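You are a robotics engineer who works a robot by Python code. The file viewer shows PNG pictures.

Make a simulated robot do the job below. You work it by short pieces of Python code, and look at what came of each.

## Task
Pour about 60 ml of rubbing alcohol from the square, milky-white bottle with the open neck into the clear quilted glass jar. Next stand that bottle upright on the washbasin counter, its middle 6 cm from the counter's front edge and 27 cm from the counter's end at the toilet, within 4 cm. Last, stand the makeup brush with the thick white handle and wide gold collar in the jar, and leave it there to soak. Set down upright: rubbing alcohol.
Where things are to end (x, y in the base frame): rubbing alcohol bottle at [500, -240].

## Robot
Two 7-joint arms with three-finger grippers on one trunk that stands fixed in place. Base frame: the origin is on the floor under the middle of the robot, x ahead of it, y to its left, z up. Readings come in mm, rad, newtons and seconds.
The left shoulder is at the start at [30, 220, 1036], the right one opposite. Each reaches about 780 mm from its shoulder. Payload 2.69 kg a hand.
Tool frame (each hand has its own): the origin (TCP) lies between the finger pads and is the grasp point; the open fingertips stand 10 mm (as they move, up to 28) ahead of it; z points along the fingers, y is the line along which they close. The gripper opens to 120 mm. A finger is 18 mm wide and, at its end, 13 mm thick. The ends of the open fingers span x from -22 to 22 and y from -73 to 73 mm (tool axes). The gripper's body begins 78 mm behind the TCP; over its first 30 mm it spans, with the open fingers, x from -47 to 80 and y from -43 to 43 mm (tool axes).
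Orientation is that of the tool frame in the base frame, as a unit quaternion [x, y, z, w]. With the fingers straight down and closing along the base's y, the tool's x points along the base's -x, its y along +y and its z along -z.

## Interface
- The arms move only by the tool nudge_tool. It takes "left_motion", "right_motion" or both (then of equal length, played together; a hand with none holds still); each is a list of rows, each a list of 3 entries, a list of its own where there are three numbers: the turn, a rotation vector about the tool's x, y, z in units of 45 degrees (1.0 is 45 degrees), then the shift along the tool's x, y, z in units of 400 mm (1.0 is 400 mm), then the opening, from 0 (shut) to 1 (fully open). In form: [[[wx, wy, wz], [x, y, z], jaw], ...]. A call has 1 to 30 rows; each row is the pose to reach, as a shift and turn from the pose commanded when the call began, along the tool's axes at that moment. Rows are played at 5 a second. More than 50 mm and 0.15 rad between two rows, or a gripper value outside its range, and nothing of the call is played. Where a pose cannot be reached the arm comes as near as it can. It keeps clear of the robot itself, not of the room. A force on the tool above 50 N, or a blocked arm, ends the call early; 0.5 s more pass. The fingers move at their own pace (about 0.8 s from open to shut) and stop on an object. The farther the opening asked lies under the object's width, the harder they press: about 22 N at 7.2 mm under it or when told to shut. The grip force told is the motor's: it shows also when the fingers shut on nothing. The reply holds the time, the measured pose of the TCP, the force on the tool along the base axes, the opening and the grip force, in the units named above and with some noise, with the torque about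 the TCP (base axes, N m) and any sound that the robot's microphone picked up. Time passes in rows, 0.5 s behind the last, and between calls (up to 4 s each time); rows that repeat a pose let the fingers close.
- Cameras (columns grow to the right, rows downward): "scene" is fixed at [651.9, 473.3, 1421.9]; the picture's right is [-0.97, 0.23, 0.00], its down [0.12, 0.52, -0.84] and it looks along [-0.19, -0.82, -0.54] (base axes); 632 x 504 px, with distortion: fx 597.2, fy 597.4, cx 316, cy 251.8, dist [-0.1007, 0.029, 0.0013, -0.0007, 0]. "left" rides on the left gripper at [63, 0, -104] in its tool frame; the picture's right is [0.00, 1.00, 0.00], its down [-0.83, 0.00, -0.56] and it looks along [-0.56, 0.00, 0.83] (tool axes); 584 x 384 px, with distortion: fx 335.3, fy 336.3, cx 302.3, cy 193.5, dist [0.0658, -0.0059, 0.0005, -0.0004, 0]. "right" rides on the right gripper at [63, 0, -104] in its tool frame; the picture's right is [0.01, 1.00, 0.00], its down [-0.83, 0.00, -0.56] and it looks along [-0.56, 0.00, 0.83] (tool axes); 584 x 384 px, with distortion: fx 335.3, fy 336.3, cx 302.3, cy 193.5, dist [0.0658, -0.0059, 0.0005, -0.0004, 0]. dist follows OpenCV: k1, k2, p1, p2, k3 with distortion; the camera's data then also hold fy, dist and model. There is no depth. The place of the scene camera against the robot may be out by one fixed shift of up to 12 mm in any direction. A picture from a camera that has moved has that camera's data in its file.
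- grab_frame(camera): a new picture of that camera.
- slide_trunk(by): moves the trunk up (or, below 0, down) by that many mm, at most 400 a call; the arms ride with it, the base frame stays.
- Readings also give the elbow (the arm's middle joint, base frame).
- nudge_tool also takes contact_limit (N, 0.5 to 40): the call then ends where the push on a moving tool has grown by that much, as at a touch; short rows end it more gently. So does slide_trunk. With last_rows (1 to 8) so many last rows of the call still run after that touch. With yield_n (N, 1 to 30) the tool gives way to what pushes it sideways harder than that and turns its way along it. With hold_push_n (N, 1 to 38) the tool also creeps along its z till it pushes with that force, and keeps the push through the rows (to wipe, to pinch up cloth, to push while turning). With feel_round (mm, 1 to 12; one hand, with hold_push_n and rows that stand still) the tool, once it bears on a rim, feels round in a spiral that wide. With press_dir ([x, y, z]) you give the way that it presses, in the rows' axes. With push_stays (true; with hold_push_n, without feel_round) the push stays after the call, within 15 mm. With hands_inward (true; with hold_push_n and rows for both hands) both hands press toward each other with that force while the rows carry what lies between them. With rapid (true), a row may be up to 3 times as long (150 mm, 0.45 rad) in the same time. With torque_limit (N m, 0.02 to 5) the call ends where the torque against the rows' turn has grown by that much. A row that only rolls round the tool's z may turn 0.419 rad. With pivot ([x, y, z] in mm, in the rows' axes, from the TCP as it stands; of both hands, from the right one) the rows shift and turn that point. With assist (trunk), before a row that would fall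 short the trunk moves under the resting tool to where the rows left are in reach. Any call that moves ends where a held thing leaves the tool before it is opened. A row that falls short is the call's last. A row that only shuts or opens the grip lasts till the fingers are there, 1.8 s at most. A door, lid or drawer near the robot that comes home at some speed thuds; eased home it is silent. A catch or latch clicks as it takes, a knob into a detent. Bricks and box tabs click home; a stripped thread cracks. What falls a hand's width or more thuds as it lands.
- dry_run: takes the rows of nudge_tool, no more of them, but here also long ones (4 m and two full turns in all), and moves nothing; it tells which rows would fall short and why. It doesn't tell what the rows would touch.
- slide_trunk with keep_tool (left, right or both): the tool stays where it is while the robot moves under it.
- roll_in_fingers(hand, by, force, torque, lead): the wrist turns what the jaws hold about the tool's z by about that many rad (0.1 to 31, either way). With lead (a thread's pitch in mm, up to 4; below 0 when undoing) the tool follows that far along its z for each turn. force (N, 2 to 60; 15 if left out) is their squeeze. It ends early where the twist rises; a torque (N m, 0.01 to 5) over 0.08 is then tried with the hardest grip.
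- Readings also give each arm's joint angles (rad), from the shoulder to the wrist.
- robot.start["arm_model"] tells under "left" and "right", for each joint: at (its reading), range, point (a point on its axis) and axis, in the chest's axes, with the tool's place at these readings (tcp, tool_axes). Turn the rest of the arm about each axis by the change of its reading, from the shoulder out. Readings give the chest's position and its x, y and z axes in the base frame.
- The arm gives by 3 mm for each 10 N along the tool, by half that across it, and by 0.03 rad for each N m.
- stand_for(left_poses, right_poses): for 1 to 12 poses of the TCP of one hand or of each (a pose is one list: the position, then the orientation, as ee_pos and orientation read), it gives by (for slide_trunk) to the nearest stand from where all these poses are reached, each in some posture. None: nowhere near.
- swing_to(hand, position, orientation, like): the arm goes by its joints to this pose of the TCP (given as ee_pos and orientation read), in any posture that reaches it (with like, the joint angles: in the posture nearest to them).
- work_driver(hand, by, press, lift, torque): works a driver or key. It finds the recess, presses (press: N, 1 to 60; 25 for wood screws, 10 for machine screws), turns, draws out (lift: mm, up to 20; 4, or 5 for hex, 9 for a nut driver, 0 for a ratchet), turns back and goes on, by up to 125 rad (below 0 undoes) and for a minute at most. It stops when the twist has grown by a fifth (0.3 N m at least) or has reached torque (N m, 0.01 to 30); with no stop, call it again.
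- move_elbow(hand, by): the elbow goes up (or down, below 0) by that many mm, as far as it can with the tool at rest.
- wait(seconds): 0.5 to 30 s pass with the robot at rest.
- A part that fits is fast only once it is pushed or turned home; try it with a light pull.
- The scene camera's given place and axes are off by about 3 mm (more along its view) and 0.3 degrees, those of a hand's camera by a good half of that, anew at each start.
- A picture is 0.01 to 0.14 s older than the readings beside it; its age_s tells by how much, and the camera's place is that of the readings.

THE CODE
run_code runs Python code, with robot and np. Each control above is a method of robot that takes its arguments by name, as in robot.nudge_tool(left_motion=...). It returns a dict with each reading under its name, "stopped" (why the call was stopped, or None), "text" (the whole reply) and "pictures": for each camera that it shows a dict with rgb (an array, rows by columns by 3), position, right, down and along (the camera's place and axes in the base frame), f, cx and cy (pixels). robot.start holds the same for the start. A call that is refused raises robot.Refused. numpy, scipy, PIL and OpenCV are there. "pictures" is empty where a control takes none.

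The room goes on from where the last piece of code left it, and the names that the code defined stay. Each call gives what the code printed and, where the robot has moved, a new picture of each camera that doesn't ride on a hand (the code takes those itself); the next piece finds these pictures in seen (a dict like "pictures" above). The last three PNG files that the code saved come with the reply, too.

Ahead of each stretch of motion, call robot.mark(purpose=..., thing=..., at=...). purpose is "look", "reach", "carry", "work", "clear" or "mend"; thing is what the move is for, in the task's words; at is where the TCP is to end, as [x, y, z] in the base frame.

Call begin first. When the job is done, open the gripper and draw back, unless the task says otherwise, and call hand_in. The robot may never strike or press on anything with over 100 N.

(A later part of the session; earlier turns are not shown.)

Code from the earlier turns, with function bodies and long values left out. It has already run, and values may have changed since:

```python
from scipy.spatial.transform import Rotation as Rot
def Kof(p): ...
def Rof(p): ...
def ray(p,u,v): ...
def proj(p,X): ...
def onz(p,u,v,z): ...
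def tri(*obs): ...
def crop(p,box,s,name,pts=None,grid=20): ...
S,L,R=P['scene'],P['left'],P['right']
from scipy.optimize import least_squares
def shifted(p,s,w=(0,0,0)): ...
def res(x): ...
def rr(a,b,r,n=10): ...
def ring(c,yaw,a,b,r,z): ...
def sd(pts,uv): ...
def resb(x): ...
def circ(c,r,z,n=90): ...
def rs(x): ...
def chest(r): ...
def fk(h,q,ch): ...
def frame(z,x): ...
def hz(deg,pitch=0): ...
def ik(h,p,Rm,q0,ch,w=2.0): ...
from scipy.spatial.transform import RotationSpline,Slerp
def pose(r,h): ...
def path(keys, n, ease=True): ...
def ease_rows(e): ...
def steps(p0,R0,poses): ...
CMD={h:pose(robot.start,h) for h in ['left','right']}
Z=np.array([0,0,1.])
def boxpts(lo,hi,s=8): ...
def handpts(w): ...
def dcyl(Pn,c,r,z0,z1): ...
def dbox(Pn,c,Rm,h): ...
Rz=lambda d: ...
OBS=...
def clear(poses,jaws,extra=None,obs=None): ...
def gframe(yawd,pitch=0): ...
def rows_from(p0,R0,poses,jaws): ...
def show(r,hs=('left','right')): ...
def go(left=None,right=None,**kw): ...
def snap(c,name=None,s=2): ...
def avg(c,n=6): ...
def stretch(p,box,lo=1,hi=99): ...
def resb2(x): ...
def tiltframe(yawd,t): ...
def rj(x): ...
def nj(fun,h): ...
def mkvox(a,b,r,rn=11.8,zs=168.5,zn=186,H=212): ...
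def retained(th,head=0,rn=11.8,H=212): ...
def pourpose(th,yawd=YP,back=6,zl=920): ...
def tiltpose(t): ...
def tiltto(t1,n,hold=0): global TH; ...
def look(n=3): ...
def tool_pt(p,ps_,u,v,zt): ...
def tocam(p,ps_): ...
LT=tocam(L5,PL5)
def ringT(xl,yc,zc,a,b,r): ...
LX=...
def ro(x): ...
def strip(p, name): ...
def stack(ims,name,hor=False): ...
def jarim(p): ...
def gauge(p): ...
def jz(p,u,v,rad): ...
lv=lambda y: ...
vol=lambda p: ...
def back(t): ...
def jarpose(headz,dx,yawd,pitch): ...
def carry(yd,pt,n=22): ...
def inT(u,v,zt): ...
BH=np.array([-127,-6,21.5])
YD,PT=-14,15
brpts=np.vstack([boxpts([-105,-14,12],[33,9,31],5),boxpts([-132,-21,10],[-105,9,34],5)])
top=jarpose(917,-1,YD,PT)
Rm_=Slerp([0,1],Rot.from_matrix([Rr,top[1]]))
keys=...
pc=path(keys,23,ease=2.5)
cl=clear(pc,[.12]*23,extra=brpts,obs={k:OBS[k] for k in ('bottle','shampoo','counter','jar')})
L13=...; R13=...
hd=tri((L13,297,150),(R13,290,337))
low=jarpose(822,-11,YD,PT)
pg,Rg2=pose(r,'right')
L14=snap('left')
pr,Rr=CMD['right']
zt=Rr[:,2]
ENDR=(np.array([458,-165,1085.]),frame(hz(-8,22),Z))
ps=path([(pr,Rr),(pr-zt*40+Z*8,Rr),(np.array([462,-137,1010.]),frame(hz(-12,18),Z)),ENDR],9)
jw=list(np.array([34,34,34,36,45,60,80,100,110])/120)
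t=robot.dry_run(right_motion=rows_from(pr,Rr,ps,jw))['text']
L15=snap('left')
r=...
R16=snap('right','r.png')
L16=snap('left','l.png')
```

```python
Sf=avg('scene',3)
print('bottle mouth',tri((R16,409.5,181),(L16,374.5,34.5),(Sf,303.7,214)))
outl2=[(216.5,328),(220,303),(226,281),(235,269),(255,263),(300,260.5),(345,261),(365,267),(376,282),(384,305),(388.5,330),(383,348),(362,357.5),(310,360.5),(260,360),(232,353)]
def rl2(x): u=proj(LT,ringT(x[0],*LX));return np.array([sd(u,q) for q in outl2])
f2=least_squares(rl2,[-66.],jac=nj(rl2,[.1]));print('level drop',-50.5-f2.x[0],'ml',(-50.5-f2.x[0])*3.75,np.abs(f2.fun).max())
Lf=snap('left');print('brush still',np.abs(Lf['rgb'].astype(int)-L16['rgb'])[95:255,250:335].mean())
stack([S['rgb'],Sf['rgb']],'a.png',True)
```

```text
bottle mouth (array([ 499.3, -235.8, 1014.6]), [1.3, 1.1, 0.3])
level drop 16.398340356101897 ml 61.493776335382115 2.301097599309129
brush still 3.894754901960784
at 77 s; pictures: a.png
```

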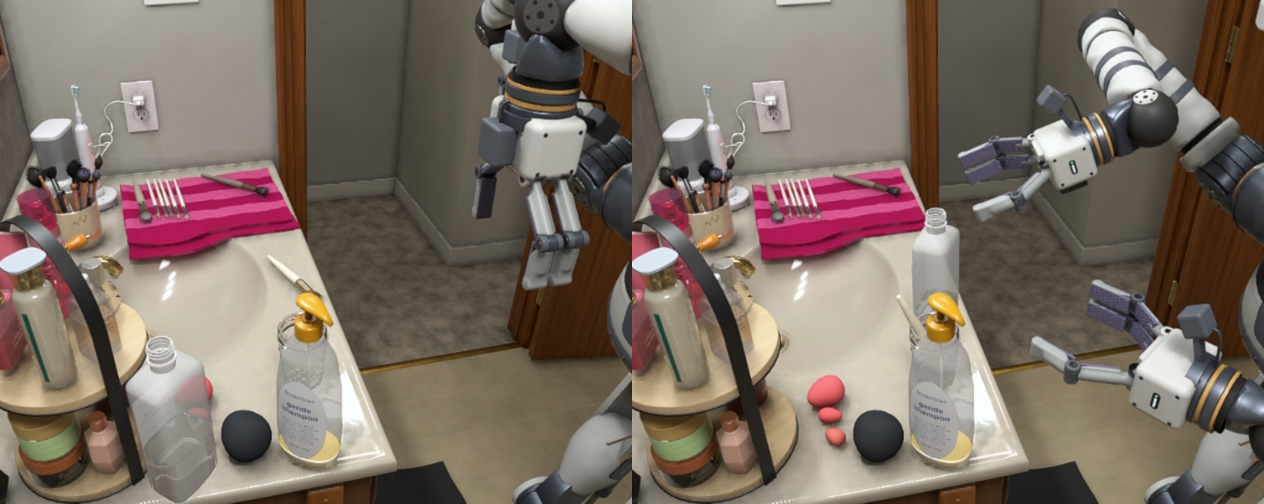

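Request:
hand_in()

```text
Handed in.
```

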